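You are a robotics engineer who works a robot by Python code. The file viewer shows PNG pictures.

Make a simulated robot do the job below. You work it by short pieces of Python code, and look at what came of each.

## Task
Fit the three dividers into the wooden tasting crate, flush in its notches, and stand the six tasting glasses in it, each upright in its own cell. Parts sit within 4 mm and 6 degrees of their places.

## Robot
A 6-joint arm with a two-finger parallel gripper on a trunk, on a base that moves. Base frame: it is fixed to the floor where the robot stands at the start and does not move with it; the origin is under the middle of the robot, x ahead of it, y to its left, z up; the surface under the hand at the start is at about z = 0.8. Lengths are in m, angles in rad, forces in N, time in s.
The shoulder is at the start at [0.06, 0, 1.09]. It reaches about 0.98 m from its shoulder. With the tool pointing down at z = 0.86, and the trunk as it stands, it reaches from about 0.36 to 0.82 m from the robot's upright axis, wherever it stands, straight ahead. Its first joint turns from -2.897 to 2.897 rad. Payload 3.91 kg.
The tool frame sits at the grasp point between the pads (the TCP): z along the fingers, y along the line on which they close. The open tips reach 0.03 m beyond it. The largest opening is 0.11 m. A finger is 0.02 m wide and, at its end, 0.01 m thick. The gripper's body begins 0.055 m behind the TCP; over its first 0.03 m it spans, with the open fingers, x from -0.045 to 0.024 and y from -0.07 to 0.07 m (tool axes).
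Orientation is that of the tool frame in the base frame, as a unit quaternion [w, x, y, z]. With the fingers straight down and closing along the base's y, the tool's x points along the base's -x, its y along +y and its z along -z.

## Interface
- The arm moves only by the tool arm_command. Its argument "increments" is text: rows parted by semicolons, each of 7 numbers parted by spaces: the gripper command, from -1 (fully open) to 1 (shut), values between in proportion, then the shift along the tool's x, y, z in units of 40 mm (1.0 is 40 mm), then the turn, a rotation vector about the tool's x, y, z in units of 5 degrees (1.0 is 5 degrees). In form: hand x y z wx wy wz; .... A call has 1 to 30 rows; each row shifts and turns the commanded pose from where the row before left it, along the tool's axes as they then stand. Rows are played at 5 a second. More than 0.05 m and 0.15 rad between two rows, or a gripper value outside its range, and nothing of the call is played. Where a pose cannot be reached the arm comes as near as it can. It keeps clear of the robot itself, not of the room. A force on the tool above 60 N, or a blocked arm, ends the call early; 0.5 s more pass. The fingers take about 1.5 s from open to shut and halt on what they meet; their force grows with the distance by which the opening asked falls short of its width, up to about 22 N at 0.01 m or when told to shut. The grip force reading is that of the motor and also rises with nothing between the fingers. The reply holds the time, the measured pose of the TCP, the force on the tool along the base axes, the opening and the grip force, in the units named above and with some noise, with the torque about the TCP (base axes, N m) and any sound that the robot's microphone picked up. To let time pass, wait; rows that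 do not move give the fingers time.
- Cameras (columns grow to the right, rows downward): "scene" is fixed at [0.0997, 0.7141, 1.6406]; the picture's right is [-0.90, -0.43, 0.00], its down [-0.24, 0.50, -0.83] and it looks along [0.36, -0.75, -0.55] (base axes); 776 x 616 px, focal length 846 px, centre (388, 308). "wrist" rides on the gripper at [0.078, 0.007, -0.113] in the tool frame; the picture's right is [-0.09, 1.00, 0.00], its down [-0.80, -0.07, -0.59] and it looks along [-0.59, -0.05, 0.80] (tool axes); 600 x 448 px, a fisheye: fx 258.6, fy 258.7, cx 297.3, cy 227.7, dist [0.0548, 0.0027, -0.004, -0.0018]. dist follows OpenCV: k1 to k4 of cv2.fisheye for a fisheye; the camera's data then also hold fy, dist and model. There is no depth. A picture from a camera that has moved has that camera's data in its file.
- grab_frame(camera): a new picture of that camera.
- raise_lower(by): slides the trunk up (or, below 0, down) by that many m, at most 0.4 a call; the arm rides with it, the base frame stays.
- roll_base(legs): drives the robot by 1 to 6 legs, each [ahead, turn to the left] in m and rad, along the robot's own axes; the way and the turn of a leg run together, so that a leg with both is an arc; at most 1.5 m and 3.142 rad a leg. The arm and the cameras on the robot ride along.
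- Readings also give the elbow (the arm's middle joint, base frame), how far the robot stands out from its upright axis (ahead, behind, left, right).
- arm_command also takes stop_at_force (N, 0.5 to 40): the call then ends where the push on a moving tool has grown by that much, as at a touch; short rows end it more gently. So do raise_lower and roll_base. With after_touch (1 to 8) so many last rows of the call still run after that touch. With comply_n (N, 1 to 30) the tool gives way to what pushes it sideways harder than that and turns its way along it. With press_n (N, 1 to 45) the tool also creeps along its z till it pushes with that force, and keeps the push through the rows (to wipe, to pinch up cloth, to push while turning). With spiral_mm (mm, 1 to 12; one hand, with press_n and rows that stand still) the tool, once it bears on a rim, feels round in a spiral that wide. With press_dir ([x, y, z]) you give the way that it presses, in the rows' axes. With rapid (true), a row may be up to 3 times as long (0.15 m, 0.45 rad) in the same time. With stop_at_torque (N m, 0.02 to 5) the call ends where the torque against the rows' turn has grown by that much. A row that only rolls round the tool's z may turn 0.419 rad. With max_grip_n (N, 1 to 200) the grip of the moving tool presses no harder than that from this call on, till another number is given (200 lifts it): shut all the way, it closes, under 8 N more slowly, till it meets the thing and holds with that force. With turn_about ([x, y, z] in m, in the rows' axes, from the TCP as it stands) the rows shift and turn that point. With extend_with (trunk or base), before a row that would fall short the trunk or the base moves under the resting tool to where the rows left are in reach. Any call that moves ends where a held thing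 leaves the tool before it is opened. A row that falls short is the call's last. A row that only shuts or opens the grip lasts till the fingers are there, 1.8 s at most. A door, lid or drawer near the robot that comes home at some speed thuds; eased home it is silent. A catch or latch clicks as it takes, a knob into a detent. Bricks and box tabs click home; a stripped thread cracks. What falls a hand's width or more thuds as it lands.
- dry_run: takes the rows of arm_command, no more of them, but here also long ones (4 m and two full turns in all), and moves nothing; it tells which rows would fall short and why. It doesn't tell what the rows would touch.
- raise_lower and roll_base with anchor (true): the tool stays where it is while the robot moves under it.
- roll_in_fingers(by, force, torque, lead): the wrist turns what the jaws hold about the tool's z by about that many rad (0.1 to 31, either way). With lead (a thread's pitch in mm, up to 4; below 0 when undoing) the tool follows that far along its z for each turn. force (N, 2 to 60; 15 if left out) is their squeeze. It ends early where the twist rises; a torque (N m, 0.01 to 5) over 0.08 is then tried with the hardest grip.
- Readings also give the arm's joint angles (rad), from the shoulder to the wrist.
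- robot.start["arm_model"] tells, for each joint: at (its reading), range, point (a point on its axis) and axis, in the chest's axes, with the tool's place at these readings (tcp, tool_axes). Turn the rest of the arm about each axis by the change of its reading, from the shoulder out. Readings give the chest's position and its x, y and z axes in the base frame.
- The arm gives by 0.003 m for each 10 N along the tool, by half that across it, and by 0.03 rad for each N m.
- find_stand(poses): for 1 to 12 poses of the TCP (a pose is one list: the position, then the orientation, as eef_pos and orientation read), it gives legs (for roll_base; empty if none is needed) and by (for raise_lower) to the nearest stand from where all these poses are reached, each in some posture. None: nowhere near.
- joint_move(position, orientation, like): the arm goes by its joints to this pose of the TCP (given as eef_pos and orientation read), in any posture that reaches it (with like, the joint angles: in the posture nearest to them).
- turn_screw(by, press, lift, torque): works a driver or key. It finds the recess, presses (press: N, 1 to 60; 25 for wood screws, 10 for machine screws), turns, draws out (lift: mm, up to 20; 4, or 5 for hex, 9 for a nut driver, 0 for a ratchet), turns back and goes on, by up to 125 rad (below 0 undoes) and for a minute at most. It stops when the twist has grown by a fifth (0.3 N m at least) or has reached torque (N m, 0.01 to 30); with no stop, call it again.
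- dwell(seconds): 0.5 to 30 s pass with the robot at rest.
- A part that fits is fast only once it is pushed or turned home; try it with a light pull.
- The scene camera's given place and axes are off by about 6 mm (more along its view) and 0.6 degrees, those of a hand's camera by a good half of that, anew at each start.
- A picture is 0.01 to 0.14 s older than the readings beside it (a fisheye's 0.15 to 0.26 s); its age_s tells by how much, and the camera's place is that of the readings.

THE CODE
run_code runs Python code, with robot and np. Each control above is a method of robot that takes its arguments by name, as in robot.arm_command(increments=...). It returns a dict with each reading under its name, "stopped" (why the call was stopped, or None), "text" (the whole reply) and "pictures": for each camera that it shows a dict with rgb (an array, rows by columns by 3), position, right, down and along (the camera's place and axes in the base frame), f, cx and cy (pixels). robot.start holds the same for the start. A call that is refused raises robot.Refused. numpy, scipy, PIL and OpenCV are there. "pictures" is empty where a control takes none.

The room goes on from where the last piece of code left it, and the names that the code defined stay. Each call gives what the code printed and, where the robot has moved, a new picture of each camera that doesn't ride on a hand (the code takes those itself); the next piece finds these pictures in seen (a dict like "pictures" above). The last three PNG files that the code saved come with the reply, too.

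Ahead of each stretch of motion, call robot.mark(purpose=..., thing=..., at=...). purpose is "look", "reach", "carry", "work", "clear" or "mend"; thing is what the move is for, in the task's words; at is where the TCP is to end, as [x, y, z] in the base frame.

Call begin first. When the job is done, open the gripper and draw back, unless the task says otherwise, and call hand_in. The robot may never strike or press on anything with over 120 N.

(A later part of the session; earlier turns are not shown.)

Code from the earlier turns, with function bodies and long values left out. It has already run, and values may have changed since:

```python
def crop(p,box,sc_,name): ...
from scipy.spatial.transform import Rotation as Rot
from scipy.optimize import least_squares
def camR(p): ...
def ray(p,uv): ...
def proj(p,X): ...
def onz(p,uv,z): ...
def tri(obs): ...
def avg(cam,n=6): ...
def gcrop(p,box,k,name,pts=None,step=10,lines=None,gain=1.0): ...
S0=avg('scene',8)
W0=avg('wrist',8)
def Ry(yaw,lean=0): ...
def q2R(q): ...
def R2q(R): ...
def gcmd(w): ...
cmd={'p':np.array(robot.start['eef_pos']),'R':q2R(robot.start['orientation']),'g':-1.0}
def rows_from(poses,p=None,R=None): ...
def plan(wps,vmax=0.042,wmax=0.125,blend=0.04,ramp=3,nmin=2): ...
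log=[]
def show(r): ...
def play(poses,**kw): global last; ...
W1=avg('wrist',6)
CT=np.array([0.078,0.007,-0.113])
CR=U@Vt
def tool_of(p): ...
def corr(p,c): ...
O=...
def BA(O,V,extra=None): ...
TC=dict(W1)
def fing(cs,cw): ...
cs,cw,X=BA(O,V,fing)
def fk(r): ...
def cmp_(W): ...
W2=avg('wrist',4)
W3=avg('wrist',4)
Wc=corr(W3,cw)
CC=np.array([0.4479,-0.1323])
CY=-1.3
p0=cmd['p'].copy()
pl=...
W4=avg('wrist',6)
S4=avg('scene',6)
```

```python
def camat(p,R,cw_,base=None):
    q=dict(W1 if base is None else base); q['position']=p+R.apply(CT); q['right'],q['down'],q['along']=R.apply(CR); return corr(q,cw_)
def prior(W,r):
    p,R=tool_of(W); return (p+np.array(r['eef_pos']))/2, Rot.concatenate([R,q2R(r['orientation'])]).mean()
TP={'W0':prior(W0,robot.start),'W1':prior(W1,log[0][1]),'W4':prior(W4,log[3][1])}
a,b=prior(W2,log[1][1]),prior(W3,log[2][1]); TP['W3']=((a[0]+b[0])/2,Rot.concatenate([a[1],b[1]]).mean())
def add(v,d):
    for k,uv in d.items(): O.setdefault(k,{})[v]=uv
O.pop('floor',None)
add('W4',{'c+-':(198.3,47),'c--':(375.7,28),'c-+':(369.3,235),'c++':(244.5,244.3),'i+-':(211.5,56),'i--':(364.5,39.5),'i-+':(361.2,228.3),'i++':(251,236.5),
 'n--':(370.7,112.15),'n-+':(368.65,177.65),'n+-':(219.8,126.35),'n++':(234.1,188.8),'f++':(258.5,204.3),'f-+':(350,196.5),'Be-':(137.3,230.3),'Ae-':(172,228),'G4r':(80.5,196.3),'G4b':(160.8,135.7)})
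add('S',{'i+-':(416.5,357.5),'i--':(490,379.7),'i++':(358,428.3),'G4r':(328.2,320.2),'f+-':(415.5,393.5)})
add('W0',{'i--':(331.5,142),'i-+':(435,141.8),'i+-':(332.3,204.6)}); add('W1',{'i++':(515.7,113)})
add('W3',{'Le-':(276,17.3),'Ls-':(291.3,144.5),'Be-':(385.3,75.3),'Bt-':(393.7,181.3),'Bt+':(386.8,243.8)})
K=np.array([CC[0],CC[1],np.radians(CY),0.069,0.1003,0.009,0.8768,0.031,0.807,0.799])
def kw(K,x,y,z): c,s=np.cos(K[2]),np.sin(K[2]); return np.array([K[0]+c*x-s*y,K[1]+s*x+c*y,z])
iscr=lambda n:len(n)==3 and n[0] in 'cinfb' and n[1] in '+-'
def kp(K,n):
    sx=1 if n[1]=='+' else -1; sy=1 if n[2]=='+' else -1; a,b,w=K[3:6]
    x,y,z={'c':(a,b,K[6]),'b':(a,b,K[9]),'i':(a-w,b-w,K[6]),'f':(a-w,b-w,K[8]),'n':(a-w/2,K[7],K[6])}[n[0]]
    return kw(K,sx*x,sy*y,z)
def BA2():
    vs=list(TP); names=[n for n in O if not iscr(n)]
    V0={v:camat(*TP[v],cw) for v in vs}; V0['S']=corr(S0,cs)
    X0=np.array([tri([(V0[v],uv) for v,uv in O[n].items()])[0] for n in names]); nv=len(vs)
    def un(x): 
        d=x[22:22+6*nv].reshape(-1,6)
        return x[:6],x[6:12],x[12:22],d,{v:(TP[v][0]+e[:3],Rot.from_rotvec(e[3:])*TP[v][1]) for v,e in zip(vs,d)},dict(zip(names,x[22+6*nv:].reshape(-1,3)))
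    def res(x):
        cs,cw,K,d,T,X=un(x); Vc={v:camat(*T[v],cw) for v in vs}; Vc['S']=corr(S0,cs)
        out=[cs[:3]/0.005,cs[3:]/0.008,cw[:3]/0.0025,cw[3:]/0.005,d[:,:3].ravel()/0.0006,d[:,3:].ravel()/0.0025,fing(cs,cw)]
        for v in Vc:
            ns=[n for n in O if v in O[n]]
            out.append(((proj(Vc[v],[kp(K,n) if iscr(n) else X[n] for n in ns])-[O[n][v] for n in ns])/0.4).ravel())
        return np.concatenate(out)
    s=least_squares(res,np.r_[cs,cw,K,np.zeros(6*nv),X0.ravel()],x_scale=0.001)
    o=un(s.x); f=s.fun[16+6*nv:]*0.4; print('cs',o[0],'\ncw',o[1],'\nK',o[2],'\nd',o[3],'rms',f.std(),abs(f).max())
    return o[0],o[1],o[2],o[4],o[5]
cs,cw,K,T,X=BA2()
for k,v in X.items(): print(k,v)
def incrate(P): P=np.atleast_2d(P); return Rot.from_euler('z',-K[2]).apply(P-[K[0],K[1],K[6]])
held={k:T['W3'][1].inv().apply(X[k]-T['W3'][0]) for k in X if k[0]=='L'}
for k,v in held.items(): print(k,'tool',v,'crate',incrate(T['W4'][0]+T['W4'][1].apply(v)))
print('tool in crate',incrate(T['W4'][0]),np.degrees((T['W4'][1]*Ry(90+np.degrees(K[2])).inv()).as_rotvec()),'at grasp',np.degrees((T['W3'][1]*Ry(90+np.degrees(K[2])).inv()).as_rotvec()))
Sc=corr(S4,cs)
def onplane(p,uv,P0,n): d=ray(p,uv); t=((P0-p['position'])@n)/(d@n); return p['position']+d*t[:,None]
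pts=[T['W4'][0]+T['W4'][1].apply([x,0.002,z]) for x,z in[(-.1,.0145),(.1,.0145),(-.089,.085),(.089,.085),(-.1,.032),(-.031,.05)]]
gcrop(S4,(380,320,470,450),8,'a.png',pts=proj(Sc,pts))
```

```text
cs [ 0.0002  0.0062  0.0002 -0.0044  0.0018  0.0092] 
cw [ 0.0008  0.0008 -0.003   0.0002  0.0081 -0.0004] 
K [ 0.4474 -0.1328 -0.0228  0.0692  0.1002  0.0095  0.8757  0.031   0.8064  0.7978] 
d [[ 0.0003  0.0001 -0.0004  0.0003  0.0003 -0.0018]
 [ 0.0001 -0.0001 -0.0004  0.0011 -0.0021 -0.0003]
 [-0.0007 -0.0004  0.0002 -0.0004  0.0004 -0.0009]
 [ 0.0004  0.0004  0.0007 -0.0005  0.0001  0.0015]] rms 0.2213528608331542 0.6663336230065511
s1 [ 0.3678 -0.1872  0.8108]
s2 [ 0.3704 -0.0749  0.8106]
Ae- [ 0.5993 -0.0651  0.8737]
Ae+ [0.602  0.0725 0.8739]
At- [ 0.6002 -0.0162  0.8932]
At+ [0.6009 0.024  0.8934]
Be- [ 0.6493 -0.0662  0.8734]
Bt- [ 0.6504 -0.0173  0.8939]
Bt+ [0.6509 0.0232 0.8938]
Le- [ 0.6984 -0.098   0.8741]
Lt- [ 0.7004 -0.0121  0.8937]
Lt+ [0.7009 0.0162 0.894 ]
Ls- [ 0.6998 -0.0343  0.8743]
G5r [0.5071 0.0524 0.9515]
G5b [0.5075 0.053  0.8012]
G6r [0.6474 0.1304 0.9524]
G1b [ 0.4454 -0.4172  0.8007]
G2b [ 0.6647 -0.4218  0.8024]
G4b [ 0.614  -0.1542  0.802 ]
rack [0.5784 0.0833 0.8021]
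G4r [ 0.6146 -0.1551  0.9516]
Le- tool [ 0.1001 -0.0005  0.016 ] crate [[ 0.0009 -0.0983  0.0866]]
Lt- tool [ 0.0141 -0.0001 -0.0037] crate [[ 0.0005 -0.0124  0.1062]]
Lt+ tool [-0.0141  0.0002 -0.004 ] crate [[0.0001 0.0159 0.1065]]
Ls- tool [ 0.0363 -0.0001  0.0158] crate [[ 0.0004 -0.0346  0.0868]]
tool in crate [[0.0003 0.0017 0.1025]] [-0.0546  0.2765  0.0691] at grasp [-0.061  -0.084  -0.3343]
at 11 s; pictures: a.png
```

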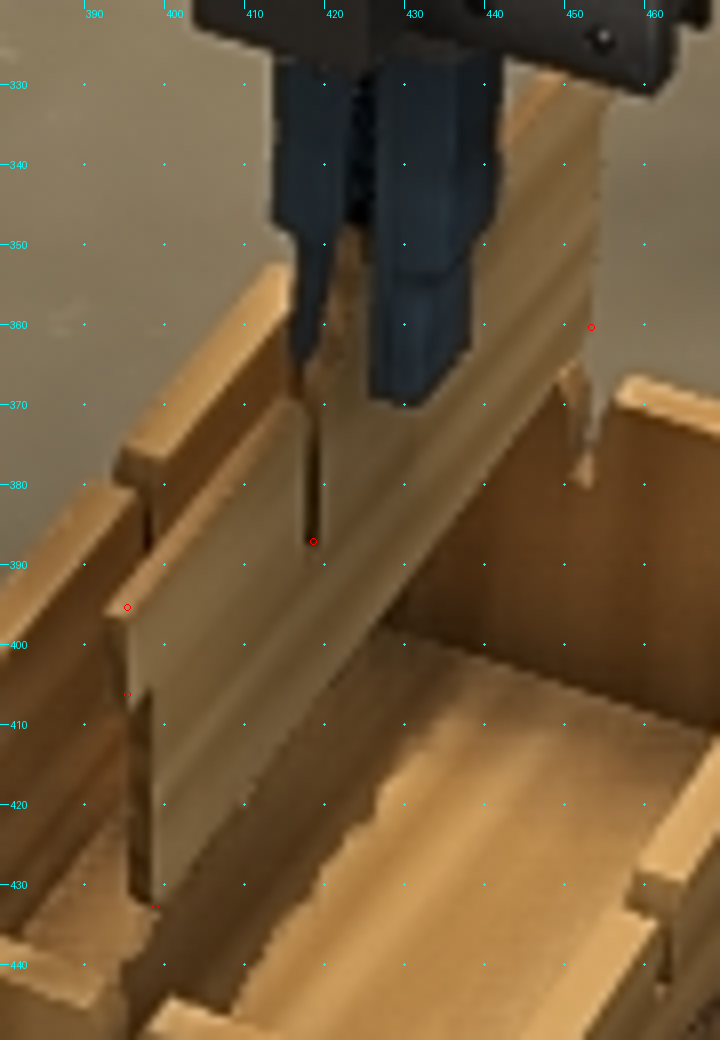

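```python
cmd['p'],cmd['R']=T['W4']
CY=np.degrees(K[2]); Rt=Ry(90+CY-0.2)
zf=K[6]+0.0159
robot.mark(purpose='carry',thing='long divider',at=[K[0],K[1],zf])
pl=plan([((K[0],K[1]-0.0001,0.970),Rt,None,0.002),((K[0],K[1]-0.0001,zf-0.0015),None,None)],vmax=0.005,ramp=1)
print(len(pl)); r=play(pl,stop_at_force=7)
W5=avg('wrist',4); S5=avg('scene',4); cmp_(W5)
gcrop(W5,(140,0,440,280),4,'a.png'); gcrop(S5,(335,340,515,520),6,'b.png'); print(zf)
```

```text
19
t 15.5 pos [0.448, -0.1342, 0.8919] err mm [ 0.6 -1.3  1.8] rot err deg [-0.   -0.32  0.21] F [-0.3, -1.2, 0.1] T [0.01, 0.02, 0.04] open 0.0035 gf 22.2 stopped stopped in row 19: the force on the tool changed by as much as was asked; the commanded pose now lies on the row's line, as far along as the tool got
{"joints allow a turn about the tool's z of": [4.887, -1.047], 'stopped in row 19': "the force on the tool changed by as much as was asked; the commanded pose now lies on the row's line, as far along as the tool got"}
cam-cmd [-0.6  1.2 -0.4] [-0.14  0.03  0.15] fk-cmd [-0.4  0.9 -0.5] [-0.1   0.02 -0.01]
0.8916017699612259
at 15 s; pictures: scene, a.png, b.png
```

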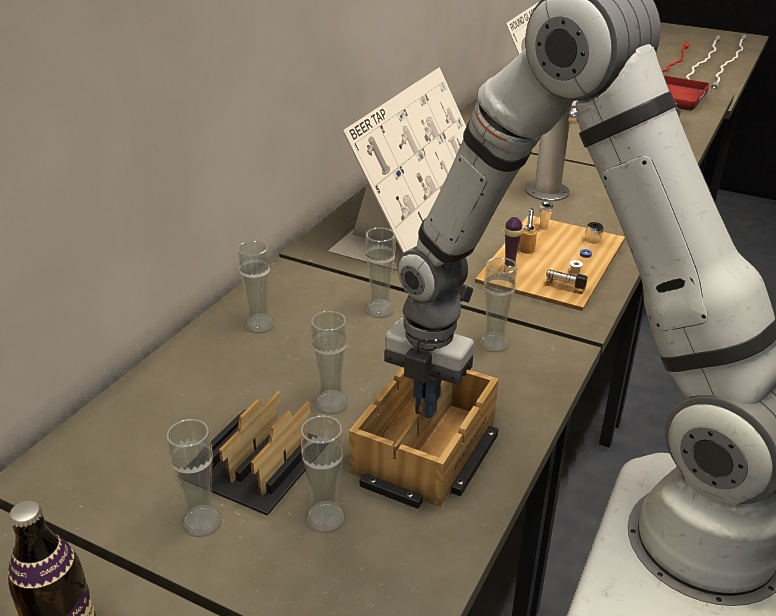

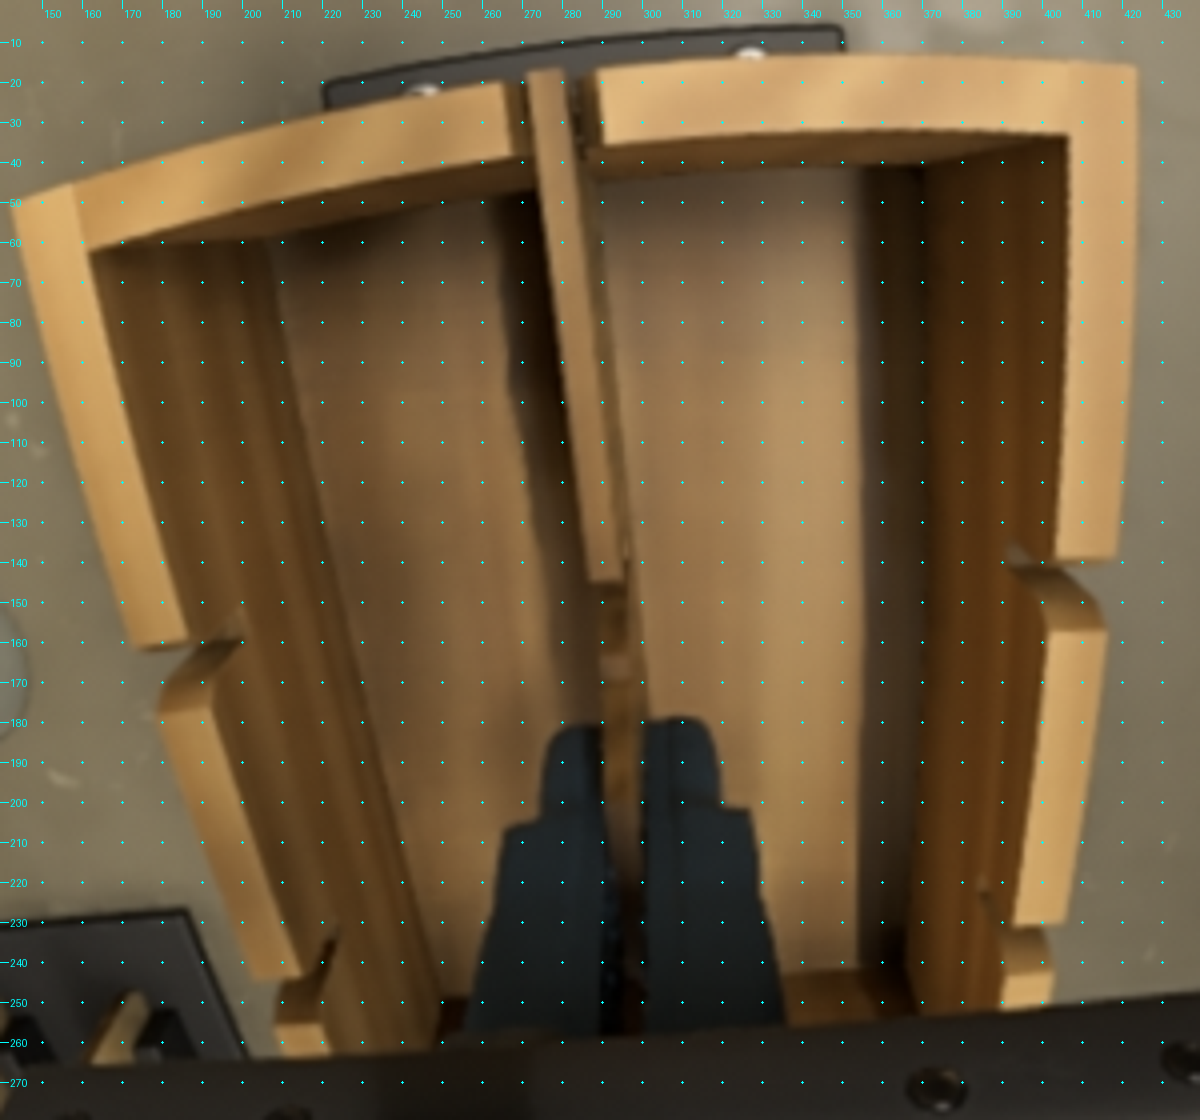

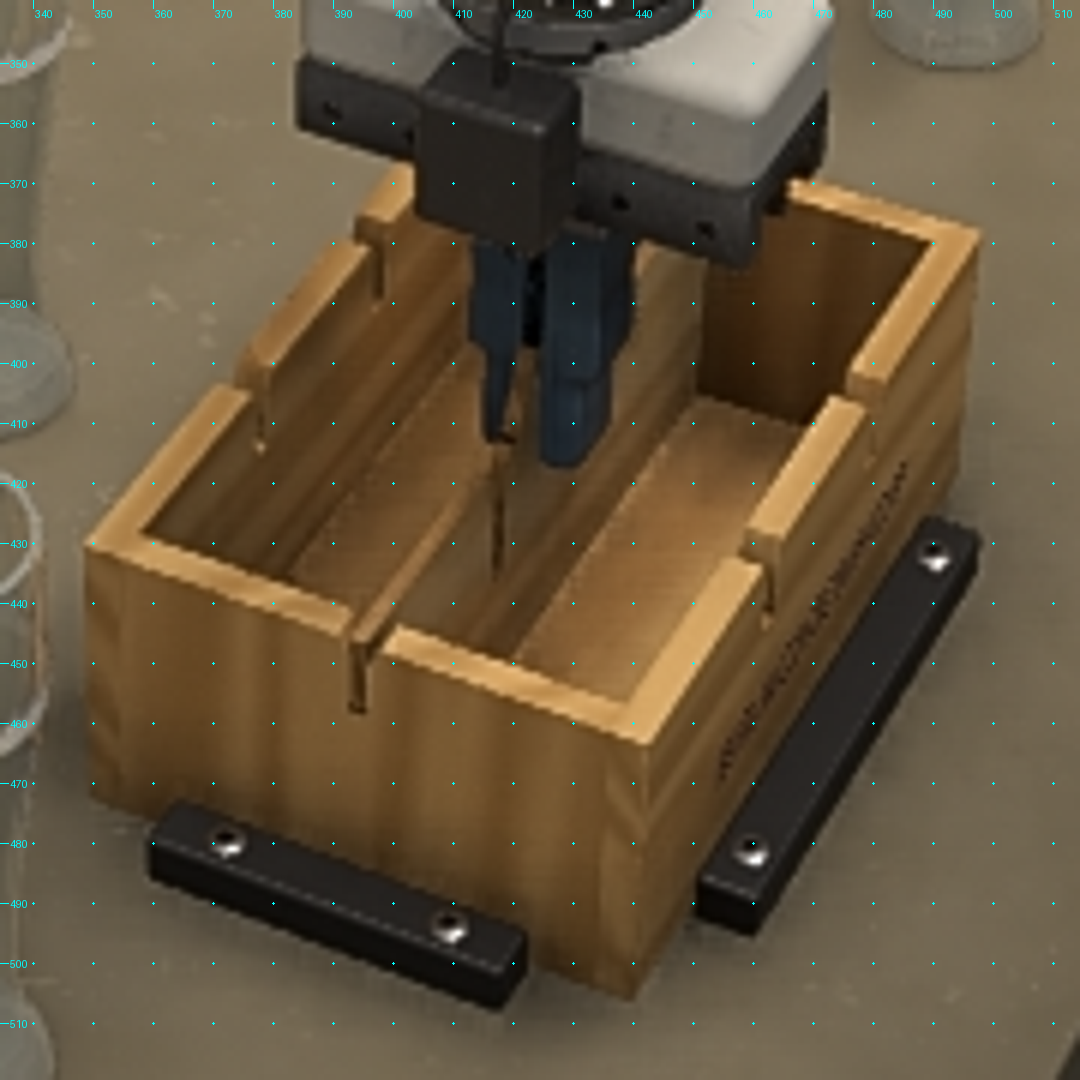

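```python
cmd['p']=np.array([K[0],K[1]-0.0003,0.8916]); cmd['R']=Rt
def play(poses,**kw):
    global last
    assert len(poses)<=30,len(poses)
    r=robot.arm_command(increments=rows_from(poses),**kw); last=r
    cmd['p']=np.array(poses[-1][0],float);cmd['R']=poses[-1][1];cmd['g']=poses[-1][2]
    show(r); log.append((dict(cmd),{k:v for k,v in r.items() if k!='pictures'}))
    if r['stopped']:
        if np.linalg.norm(cmd['p'][:2]-r['eef_pos'][:2])<0.003: cmd['p']=np.r_[cmd['p'][:2],(r['eef_pos'][2]+fk(r)[0][2])/2]
        else: cmd['p']=np.array(r['eef_pos']);cmd['R']=q2R(r['orientation'])
    return r
OFF=0.017
Ac=(X['Ae-']+X['Ae+']+X['At-']+X['At+'])/4; RA=Ry(88.8); gA=np.r_[Ac[:2],0.890]+RA.apply([OFF,0,0]); print(gA)
p0=cmd['p'].copy()
robot.mark(purpose='clear',thing='long divider',at=[p0[0],p0[1],0.96])
play([(p0,cmd['R'],gcmd(0.022))])
robot.mark(purpose='reach',thing='first short divider',at=list(gA))
pl=plan([((p0[0],p0[1],0.965),None,None,0.035),((gA[0],gA[1],0.965),RA,None,0.035),(gA,None,None)],vmax=0.03,ramp=4)
print(len(pl)); r=play(pl)
W6=avg('wrist',4); cmp_(W6); TP['W6']=prior(W6,r)
gcrop(W6,(160,20,400,280),4,'a.png',pts=proj(camat(cmd['p'],cmd['R'],cw),[X[k] for k in X if k[0] in 'AB']))
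```

```text
[ 0.6003 -0.0132  0.89  ]
t 16.0 pos [0.4481, -0.1342, 0.8917] err mm [ 0.7 -1.1  0.1] rot err deg [-0.   -0.32  0.21] F [-0.8, -0.1, -0.1] T [0.03, -0.02, 0.0] open 0.0225 gf 0.0 stopped None
{'mean force': [-0.08, -0.15, 0.27], "joints allow a turn about the tool's z of": [4.887, -1.047]}
16
t 19.6 pos [0.5989, -0.0144, 0.8889] err mm [-1.4 -1.2 -1.1] rot err deg [-0.08 -0.24 -0.1 ] F [-0.3, -0.2, 0.2] T [-0.03, 0.03, 0.0] open 0.0225 gf 0.1 stopped None
{"joints allow a turn about the tool's z of": [4.538, -1.396]}
cam-cmd [ 1.9 -0.5 -1.4] [-0.13 -0.33  0.13] fk-cmd [ 0.1  0.3 -1.7] [-0.11 -0.19 -0.03]
at 20 s; pictures: scene, a.png
```

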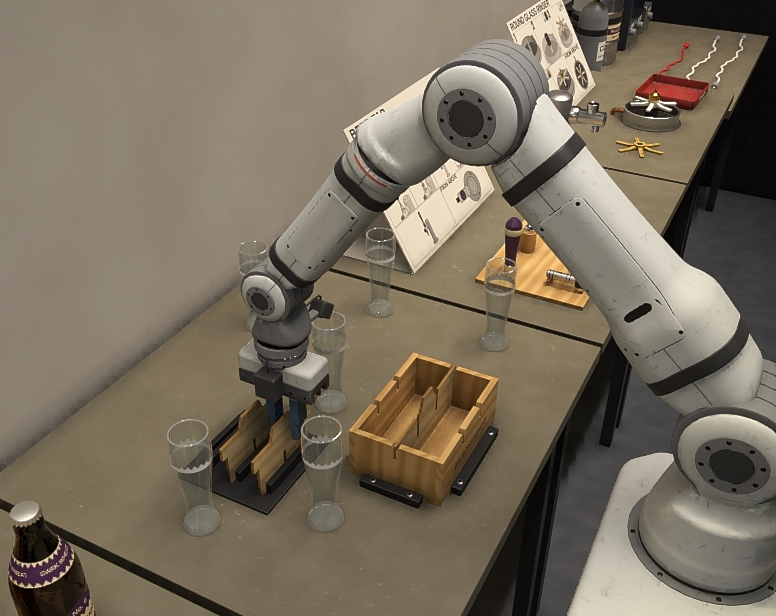

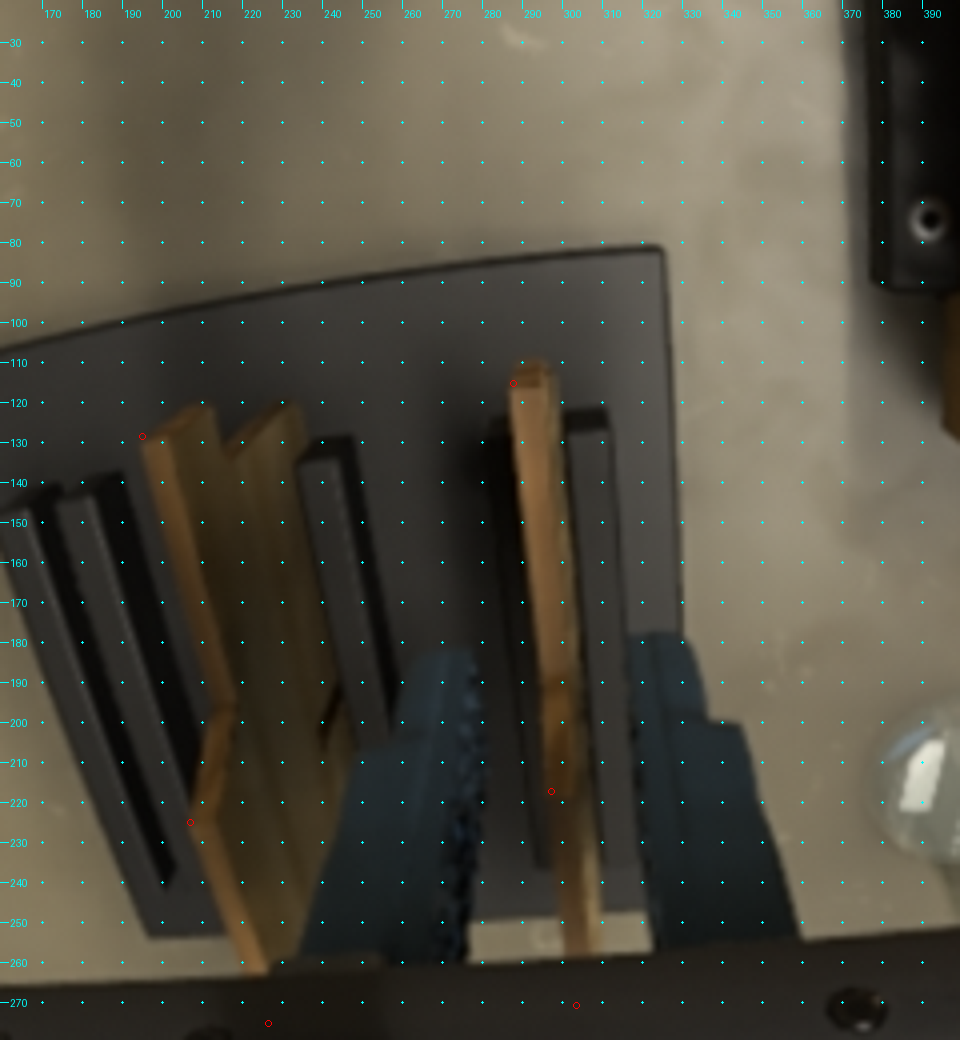

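```python
add('W6',{'Ae-':(290.7,116),'At-':(300.3,218.5),'Be-':(198.3,129.3),'Bt-':(210.3,225)})
p1=cmd['p']+cmd['R'].apply([0,0.0011,0])
r=play([(p1,cmd['R'],gcmd(0.015)),(p1,cmd['R'],1.0)])
W7=avg('wrist',4); TP7=prior(W7,r)
assert 0.002<r['opening']<0.006
cmd['p']=cmd['p']+np.array([0.0008,0,-0.0008])
tA=kw(K,-OFF,-K[7],0.979)
robot.mark(purpose='carry',thing='first short divider',at=[tA[0],tA[1],0.891])
p0=cmd['p'].copy()
pl=plan([(p0+[0,0,0.06],None,None,0),((p0[0],p0[1],1.075),None,None,0.045),((tA[0],tA[1],1.075),Ry(CY),None,0.06),(tA,None,None)],vmax=0.04,ramp=4)
print(len(pl)); r=play(pl)
W8=avg('wrist',6); S8=avg('scene',6); cmp_(W8); TP['W8']=prior(W8,r)
gcrop(W7,(160,20,400,280),4,'a.png')
KN=[a+b+c for a in 'cin' for b in '+-' for c in '+-']
gcrop(W8,(170,60,450,260),5,'b.png'); gcrop(S8,(335,280,515,520),5,'c.png')
print(dict(zip(KN,np.round(proj(camat(*TP['W8'],cw),[kp(K,n) for n in KN]),1).tolist())))
```

```text
t 20.5 pos [0.5986, -0.0139, 0.8903] err mm [-0.6 -0.7  0.3] rot err deg [-0.08 -0.24 -0.1 ] F [-0.3, -1.0, 0.8] T [-0.02, 0.03, 0.02] open 0.0035 gf 22.1 stopped None
{"joints allow a turn about the tool's z of": [4.538, -1.396]}
24
t 25.7 pos [0.4271, -0.1649, 0.9788] err mm [-2.6 -1.5 -0.2] rot err deg [-0.   -0.23  0.28] F [-0.1, 0.1, -0.3] T [-0.01, 0.02, 0.01] open 0.0035 gf 21.7 stopped None
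{"joints allow a turn about the tool's z of": [3.316, -2.618]}
cam-cmd [-1.2  0.9 -1. ] [-0.14 -0.26  0.4 ] fk-cmd [-2.4 -0.4 -1.7] [ 0.01 -0.22  0.37]
{'c++': [423.4, 223.2], 'c+-': [242.6, 235.6], 'c-+': [445.0, 93.7], 'c--': [211.3, 106.3], 'i++': [417.1, 216.6], 'i+-': [249.3, 228.1], 'i-+': [434.4, 103.8], 'i--': [224.1, 115.4], 'n++': [363.8, 223.8], 'n+-': [305.6, 227.8], 'n-+': [369.1, 97.1], 'n--': [293.8, 101.0]}
at 26 s; pictures: scene, a.png, b.png, c.png
```

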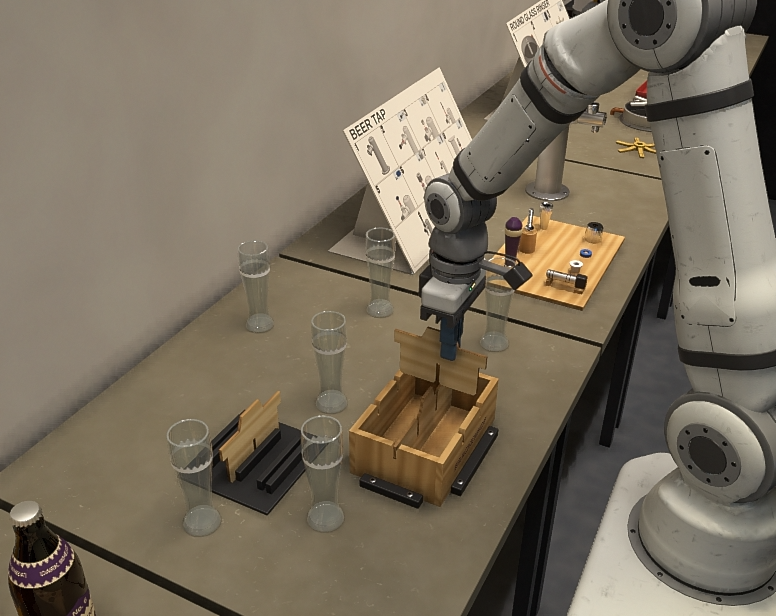

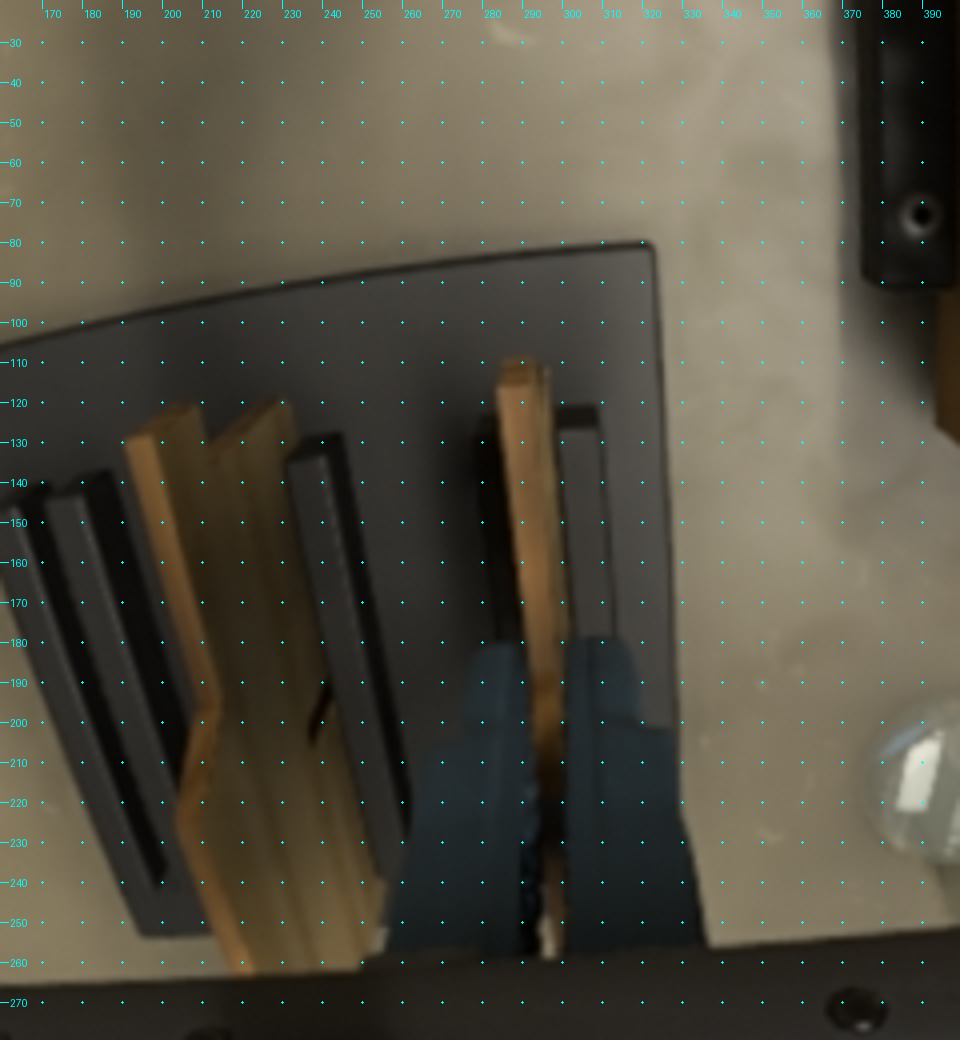

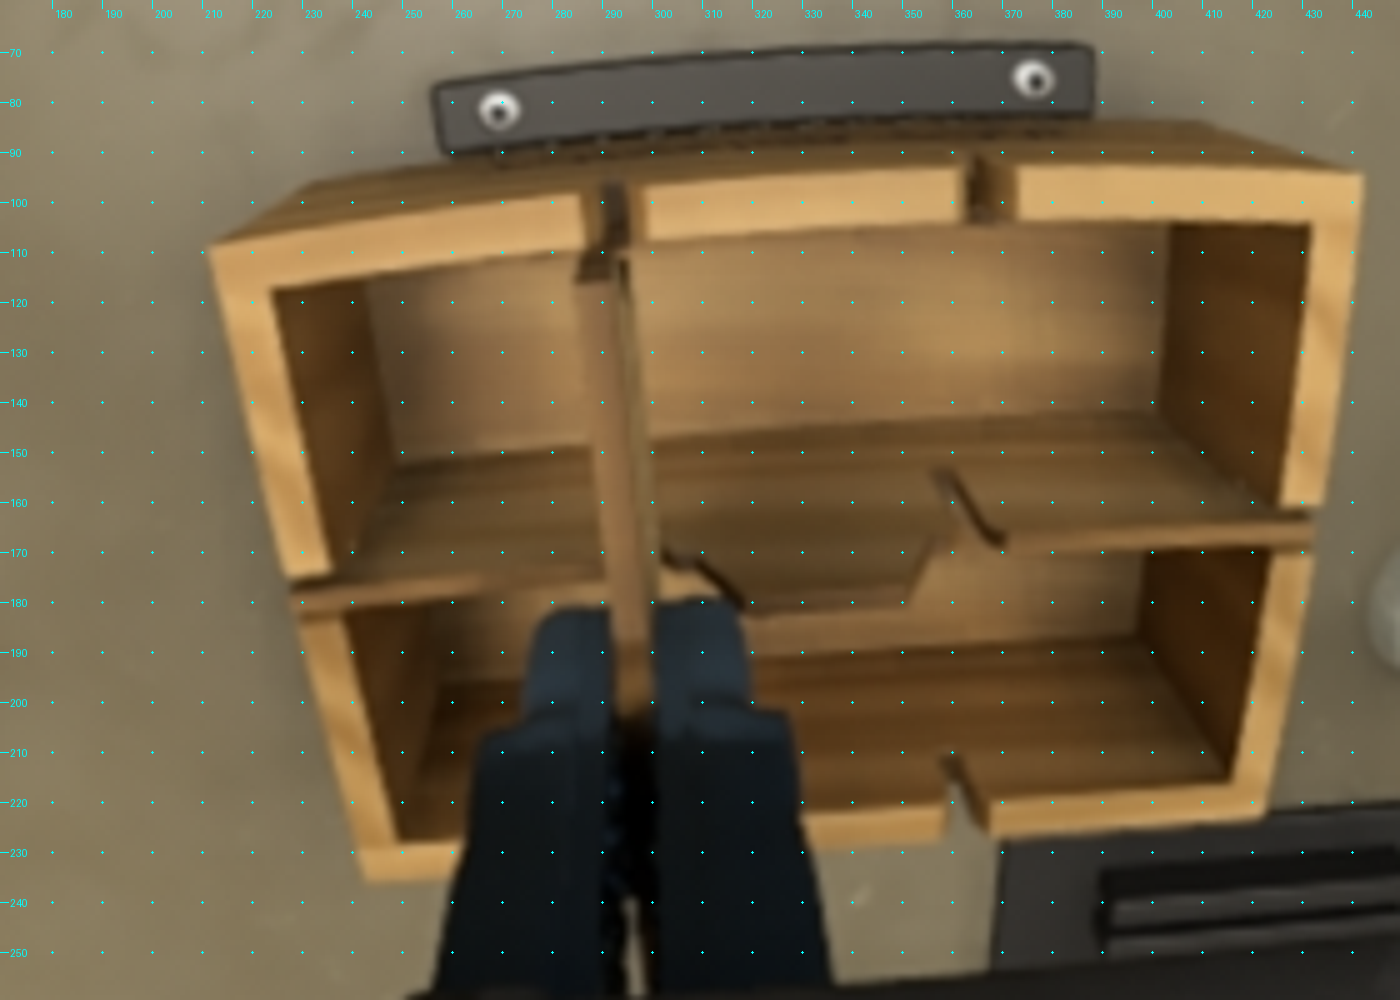

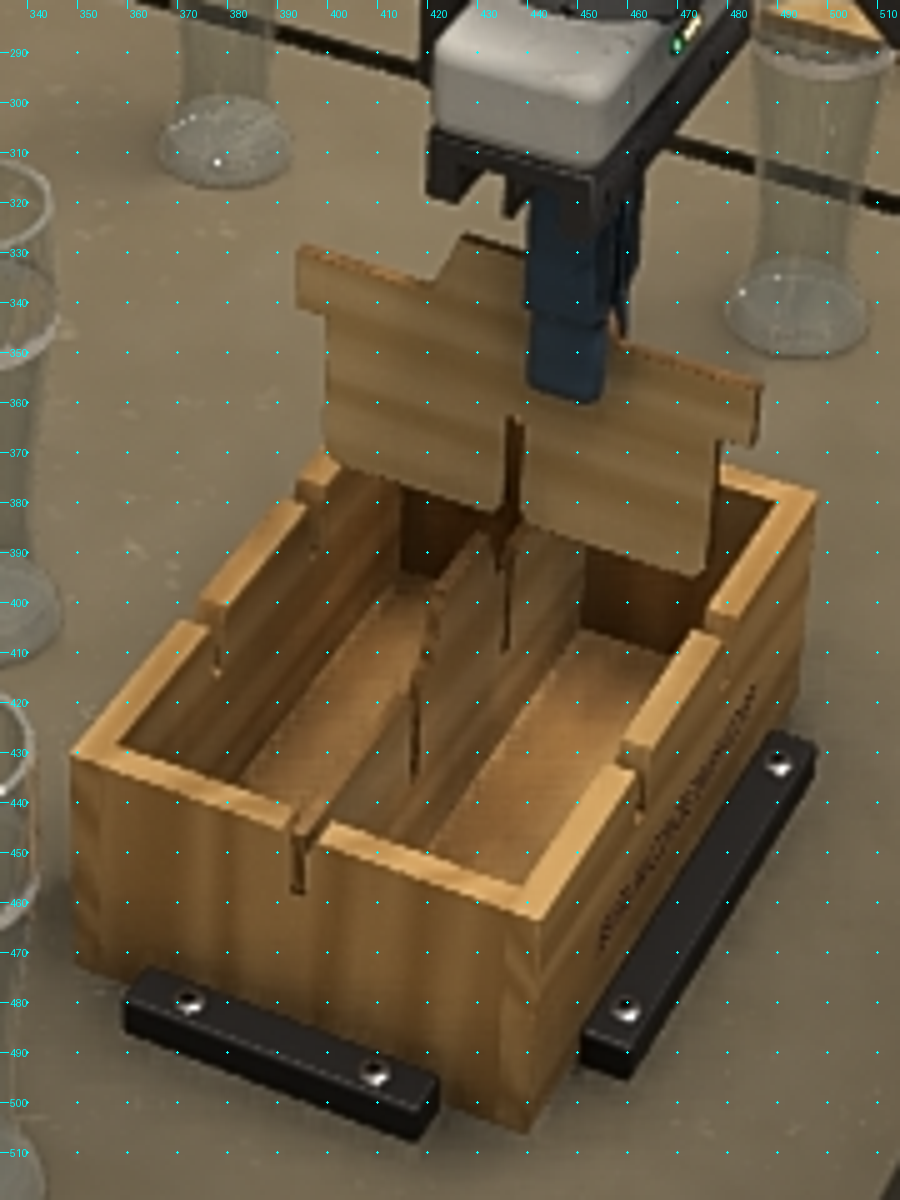

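```python
add('W8',{'c--':(211.2,108.4),'c-+':(442.4,94.6),'c++':(422.3,222.7),'c+-':(242.3,235.8),'i--':(223.5,117.2),'i-+':(431.8,104.4),'i++':(416,216.2),'i+-':(249.2,228.2),
 'n--':(292.4,102.6),'n-+':(367.2,98.3),'n++':(363,223.8),'b-+':(410,84),'b--':(231.5,95.8)})
cs,cw,K,T,X=BA2(); CY=np.degrees(K[2])
TCc=corr(TC,cw)
hA={k:T['W6'][1].inv().apply(X[k]-T['W6'][0]) for k in X if k[0]=='A'}
print(hA)
e=onz(TCc,[(288.3,115.8),(295.8,190)],hA['Ae-'][2]); print('ear in tool',e)
for k,v in hA.items(): print(k,incrate(T['W8'][0]+T['W8'][1].apply(v*[1,0,1])))
print('ear',incrate(T['W8'][0]+T['W8'][1].apply(e)))
print('tool in crate',incrate(T['W8'][0]),np.degrees((T['W8'][1]*Ry(CY).inv()).as_rotvec()),'at grasp',np.degrees((T['W6'][1]*Ry(90+CY).inv()).as_rotvec()))
Sc=corr(S8,cs); n=T['W8'][1].apply([0,1,0])
print(incrate(onplane(Sc,[(393.6,329.3),(486.3,357.3),(437.3,363),(399.7,343),(478,367.5),(402,373.7),(474.3,394.7)],T['W8'][0]+0.002*n,n)))
print('long',incrate(onz(camat(*T['W8'],cw),[(228,179.7),(431.5,165.8),(380,166.8),(280,175.6),(370.8,167.3)],K[6])))
```

```text
cs [ 0.0005  0.0065  0.0012 -0.0048  0.0018  0.0096] 
cw [ 0.0008  0.0005 -0.0038 -0.0002  0.0091 -0.0008] 
K [ 0.4473 -0.1336 -0.0221  0.0691  0.1002  0.0095  0.8753  0.031   0.806   0.7977] 
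d [[ 0.0005 -0.0001 -0.0005 -0.0008 -0.0004 -0.0016]
 [-0.0001 -0.0002 -0.0007  0.0011 -0.0028  0.0001]
 [-0.0009 -0.0005 -0.0005  0.0002  0.0011  0.0005]
 [ 0.0002  0.0004  0.0002 -0.0001 -0.0002  0.0017]
 [ 0.0008  0.0002  0.0006 -0.0002 -0.0006  0.0002]
 [-0.0005  0.0002  0.001   0.0018  0.0017 -0.0024]] rms 0.22996285078893183 0.6441619615256968
{'Ae-': array([0.0522, 0.0013, 0.016 ]), 'Ae+': array([-0.0857,  0.0014,  0.0155]), 'At-': array([ 0.003 ,  0.0015, -0.0036]), 'At+': array([-0.0371,  0.0015, -0.0039])}
ear in tool [[ 0.0525  0.0001  0.016 ]
 [ 0.0096 -0.0004  0.016 ]]
Ae- [[-0.0715 -0.0305  0.0879]]
Ae+ [[ 0.0664 -0.0301  0.0887]]
At- [[-0.0223 -0.0304  0.1077]]
At+ [[ 0.0177 -0.0303  0.108 ]]
ear [[-0.0718 -0.0304  0.0879]
 [-0.0289 -0.0308  0.088 ]]
tool in crate [[-0.0194 -0.0304  0.104 ]] [ 0.0303 -0.1475  0.1568] at grasp [-0.1167 -0.3239  0.0942]
[[ 0.067  -0.0281  0.0868]
 [-0.0718 -0.0285  0.086 ]
 [-0.0015 -0.0283  0.052 ]
 [ 0.0571 -0.0281  0.0666]
 [-0.0613 -0.0285  0.0653]
 [ 0.0525 -0.0281  0.0139]
 [-0.0592 -0.0284  0.0173]]
long [[ 0.0001 -0.0998  0.    ]
 [ 0.0002  0.0982  0.    ]
 [-0.0006  0.0448  0.    ]
 [ 0.0014 -0.0494  0.    ]
 [-0.0005  0.0358  0.    ]]
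at 26 s; pictures: none, as the robot has not moved
```

```python
cmd['p'],cmd['R']=T['W8']
zf=K[6]+0.016; Rt=Ry(CY)
t=kw(K,-0.0169,-0.0311,zf)
robot.mark(purpose='carry',thing='first short divider',at=list(t))
pl=plan([((t[0],t[1],0.971),Rt,None,0.002),((t[0],t[1],zf-0.002),None,None)],vmax=0.005,ramp=1)
print(len(pl)); r=play(pl,stop_at_force=7)
W9=avg('wrist',4); S9=avg('scene',4); cmp_(W9)
gcrop(W9,(150,60,510,280),3.5,'a.png'); gcrop(S9,(335,340,515,520),6,'b.png'); print(zf)
```

```text
19
t 30.2 pos [0.4314, -0.1652, 0.8921] err mm [ 1.7 -0.9  2.8] rot err deg [-0.12 -0.11 -0.22] F [-1.7, -0.9, 0.6] T [0.0, 0.1, 0.02] open 0.0035 gf 22.2 stopped stopped in row 19: the force on the tool changed by as much as was asked; the commanded pose now lies on the row's line, as far along as the tool got
{"joints allow a turn about the tool's z of": [3.316, -2.618], 'stopped in row 19': "the force on the tool changed by as much as was asked; the commanded pose now lies on the row's line, as far along as the tool got"}
cam-cmd [ 2.6  0.9 -0.8] [-0.12 -0.15 -0.1 ] fk-cmd [ 1.1  0.6 -0.3] [ 0.   -0.1  -0.21]
0.8913193354328648
at 30 s; pictures: scene, a.png, b.png
```

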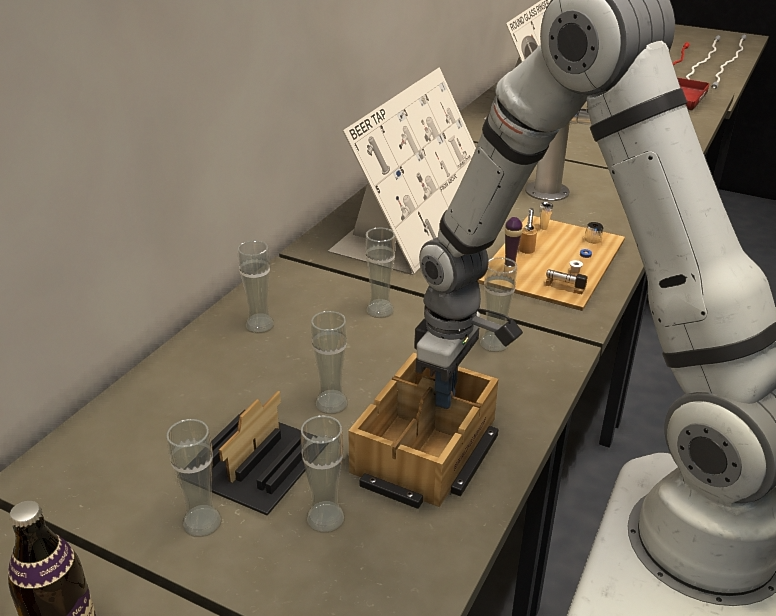

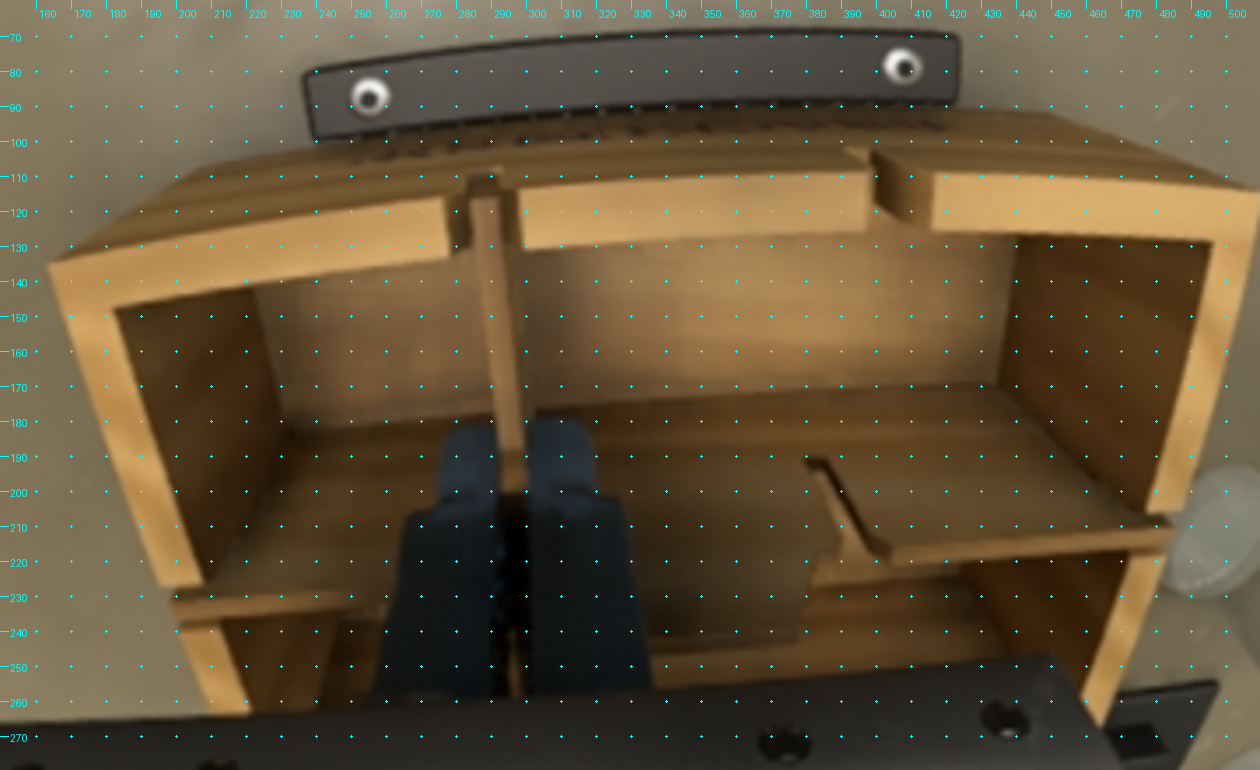

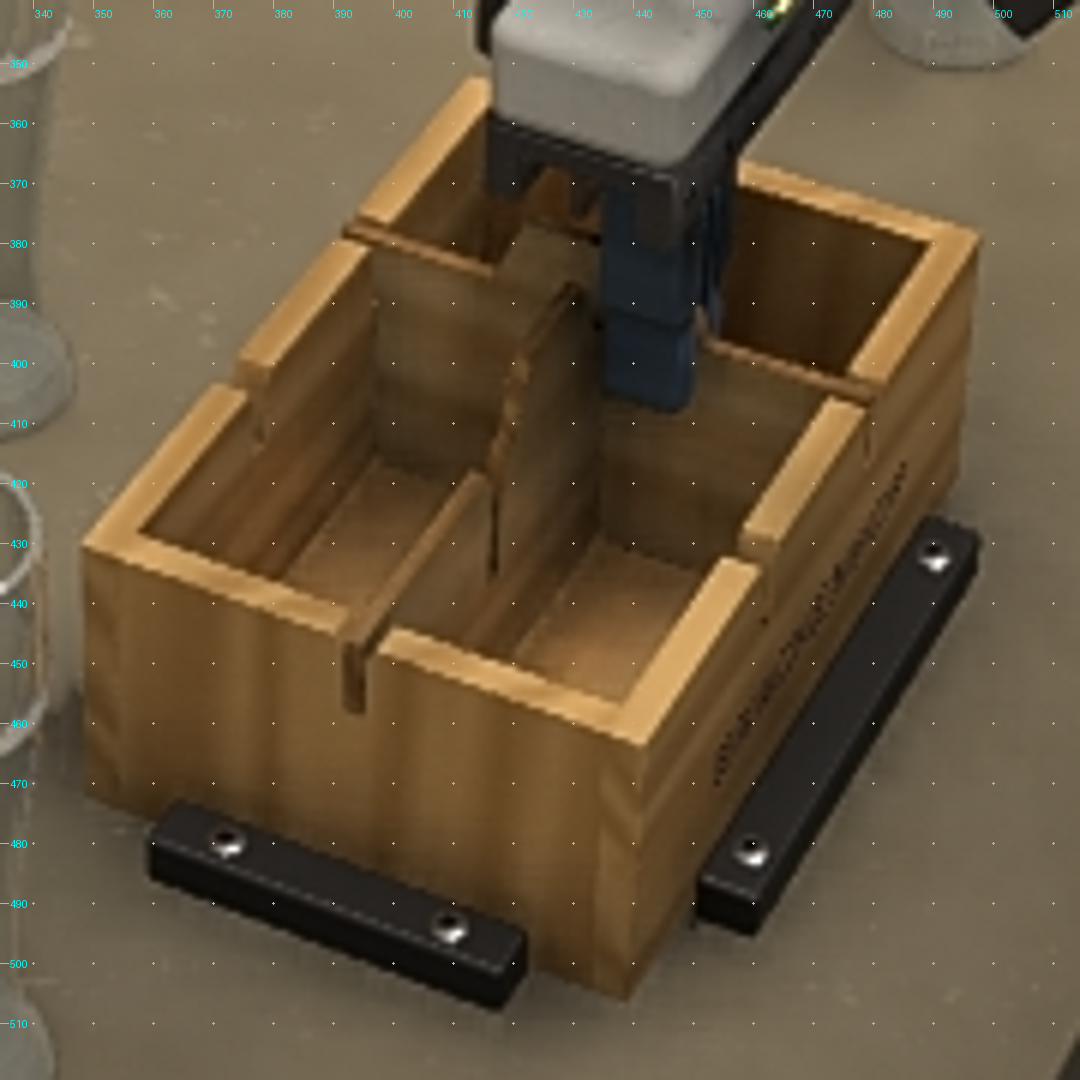

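```python
cmd['p']=cmd['p']+np.array([0.0008,0,0])
Bc=(X['Bt-']+X['Bt+'])/2; gB=np.r_[Bc[:2],0.890]+RA.apply([OFF,0,0]); print(gB)
p0=cmd['p'].copy()
robot.mark(purpose='clear',thing='first short divider',at=[p0[0],p0[1],0.965])
play([(p0,cmd['R'],gcmd(0.022))])
robot.mark(purpose='reach',thing='second short divider',at=list(gB))
pl=plan([((p0[0],p0[1],0.97),None,None,0.03),((gB[0],gB[1],0.97),RA,None,0.03),(gB,None,None)],vmax=0.032,ramp=4)
print(len(pl)); r=play(pl)
W10=avg('wrist',4); cmp_(W10); TP['W10']=prior(W10,r)
gcrop(W10,(200,60,400,280),5,'a.png',pts=proj(camat(cmd['p'],cmd['R'],cw),[X[k] for k in X if k[0] in 'B']),gain=1.3)
```

```text
[ 0.65   -0.0147  0.89  ]
t 31.0 pos [0.4315, -0.1652, 0.8919] err mm [ 1.  -0.9  0.1] rot err deg [-0.12 -0.11 -0.22] F [0.9, 0.6, -1.2] T [0.0, 0.01, 0.02] open 0.0225 gf 0.1 stopped None
{'mean force': [-0.08, -0.11, 0.38], "joints allow a turn about the tool's z of": [3.316, -2.618]}
22
t 35.8 pos [0.6507, -0.0152, 0.891] err mm [ 0.7 -0.5  1. ] rot err deg [-0.08 -0.08 -0.26] F [-0.1, 1.1, 0.0] T [0.04, -0.05, -0.05] open 0.0225 gf 0.0 stopped None
{"joints allow a turn about the tool's z of": [4.538, -1.396]}
cam-cmd [ 1.3 -1.2  1.4] [-0.14 -0.25 -0.28] fk-cmd [ 0.3 -0.6  0.5] [-0.12 -0.19 -0.38]
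at 36 s; pictures: scene, a.png
```

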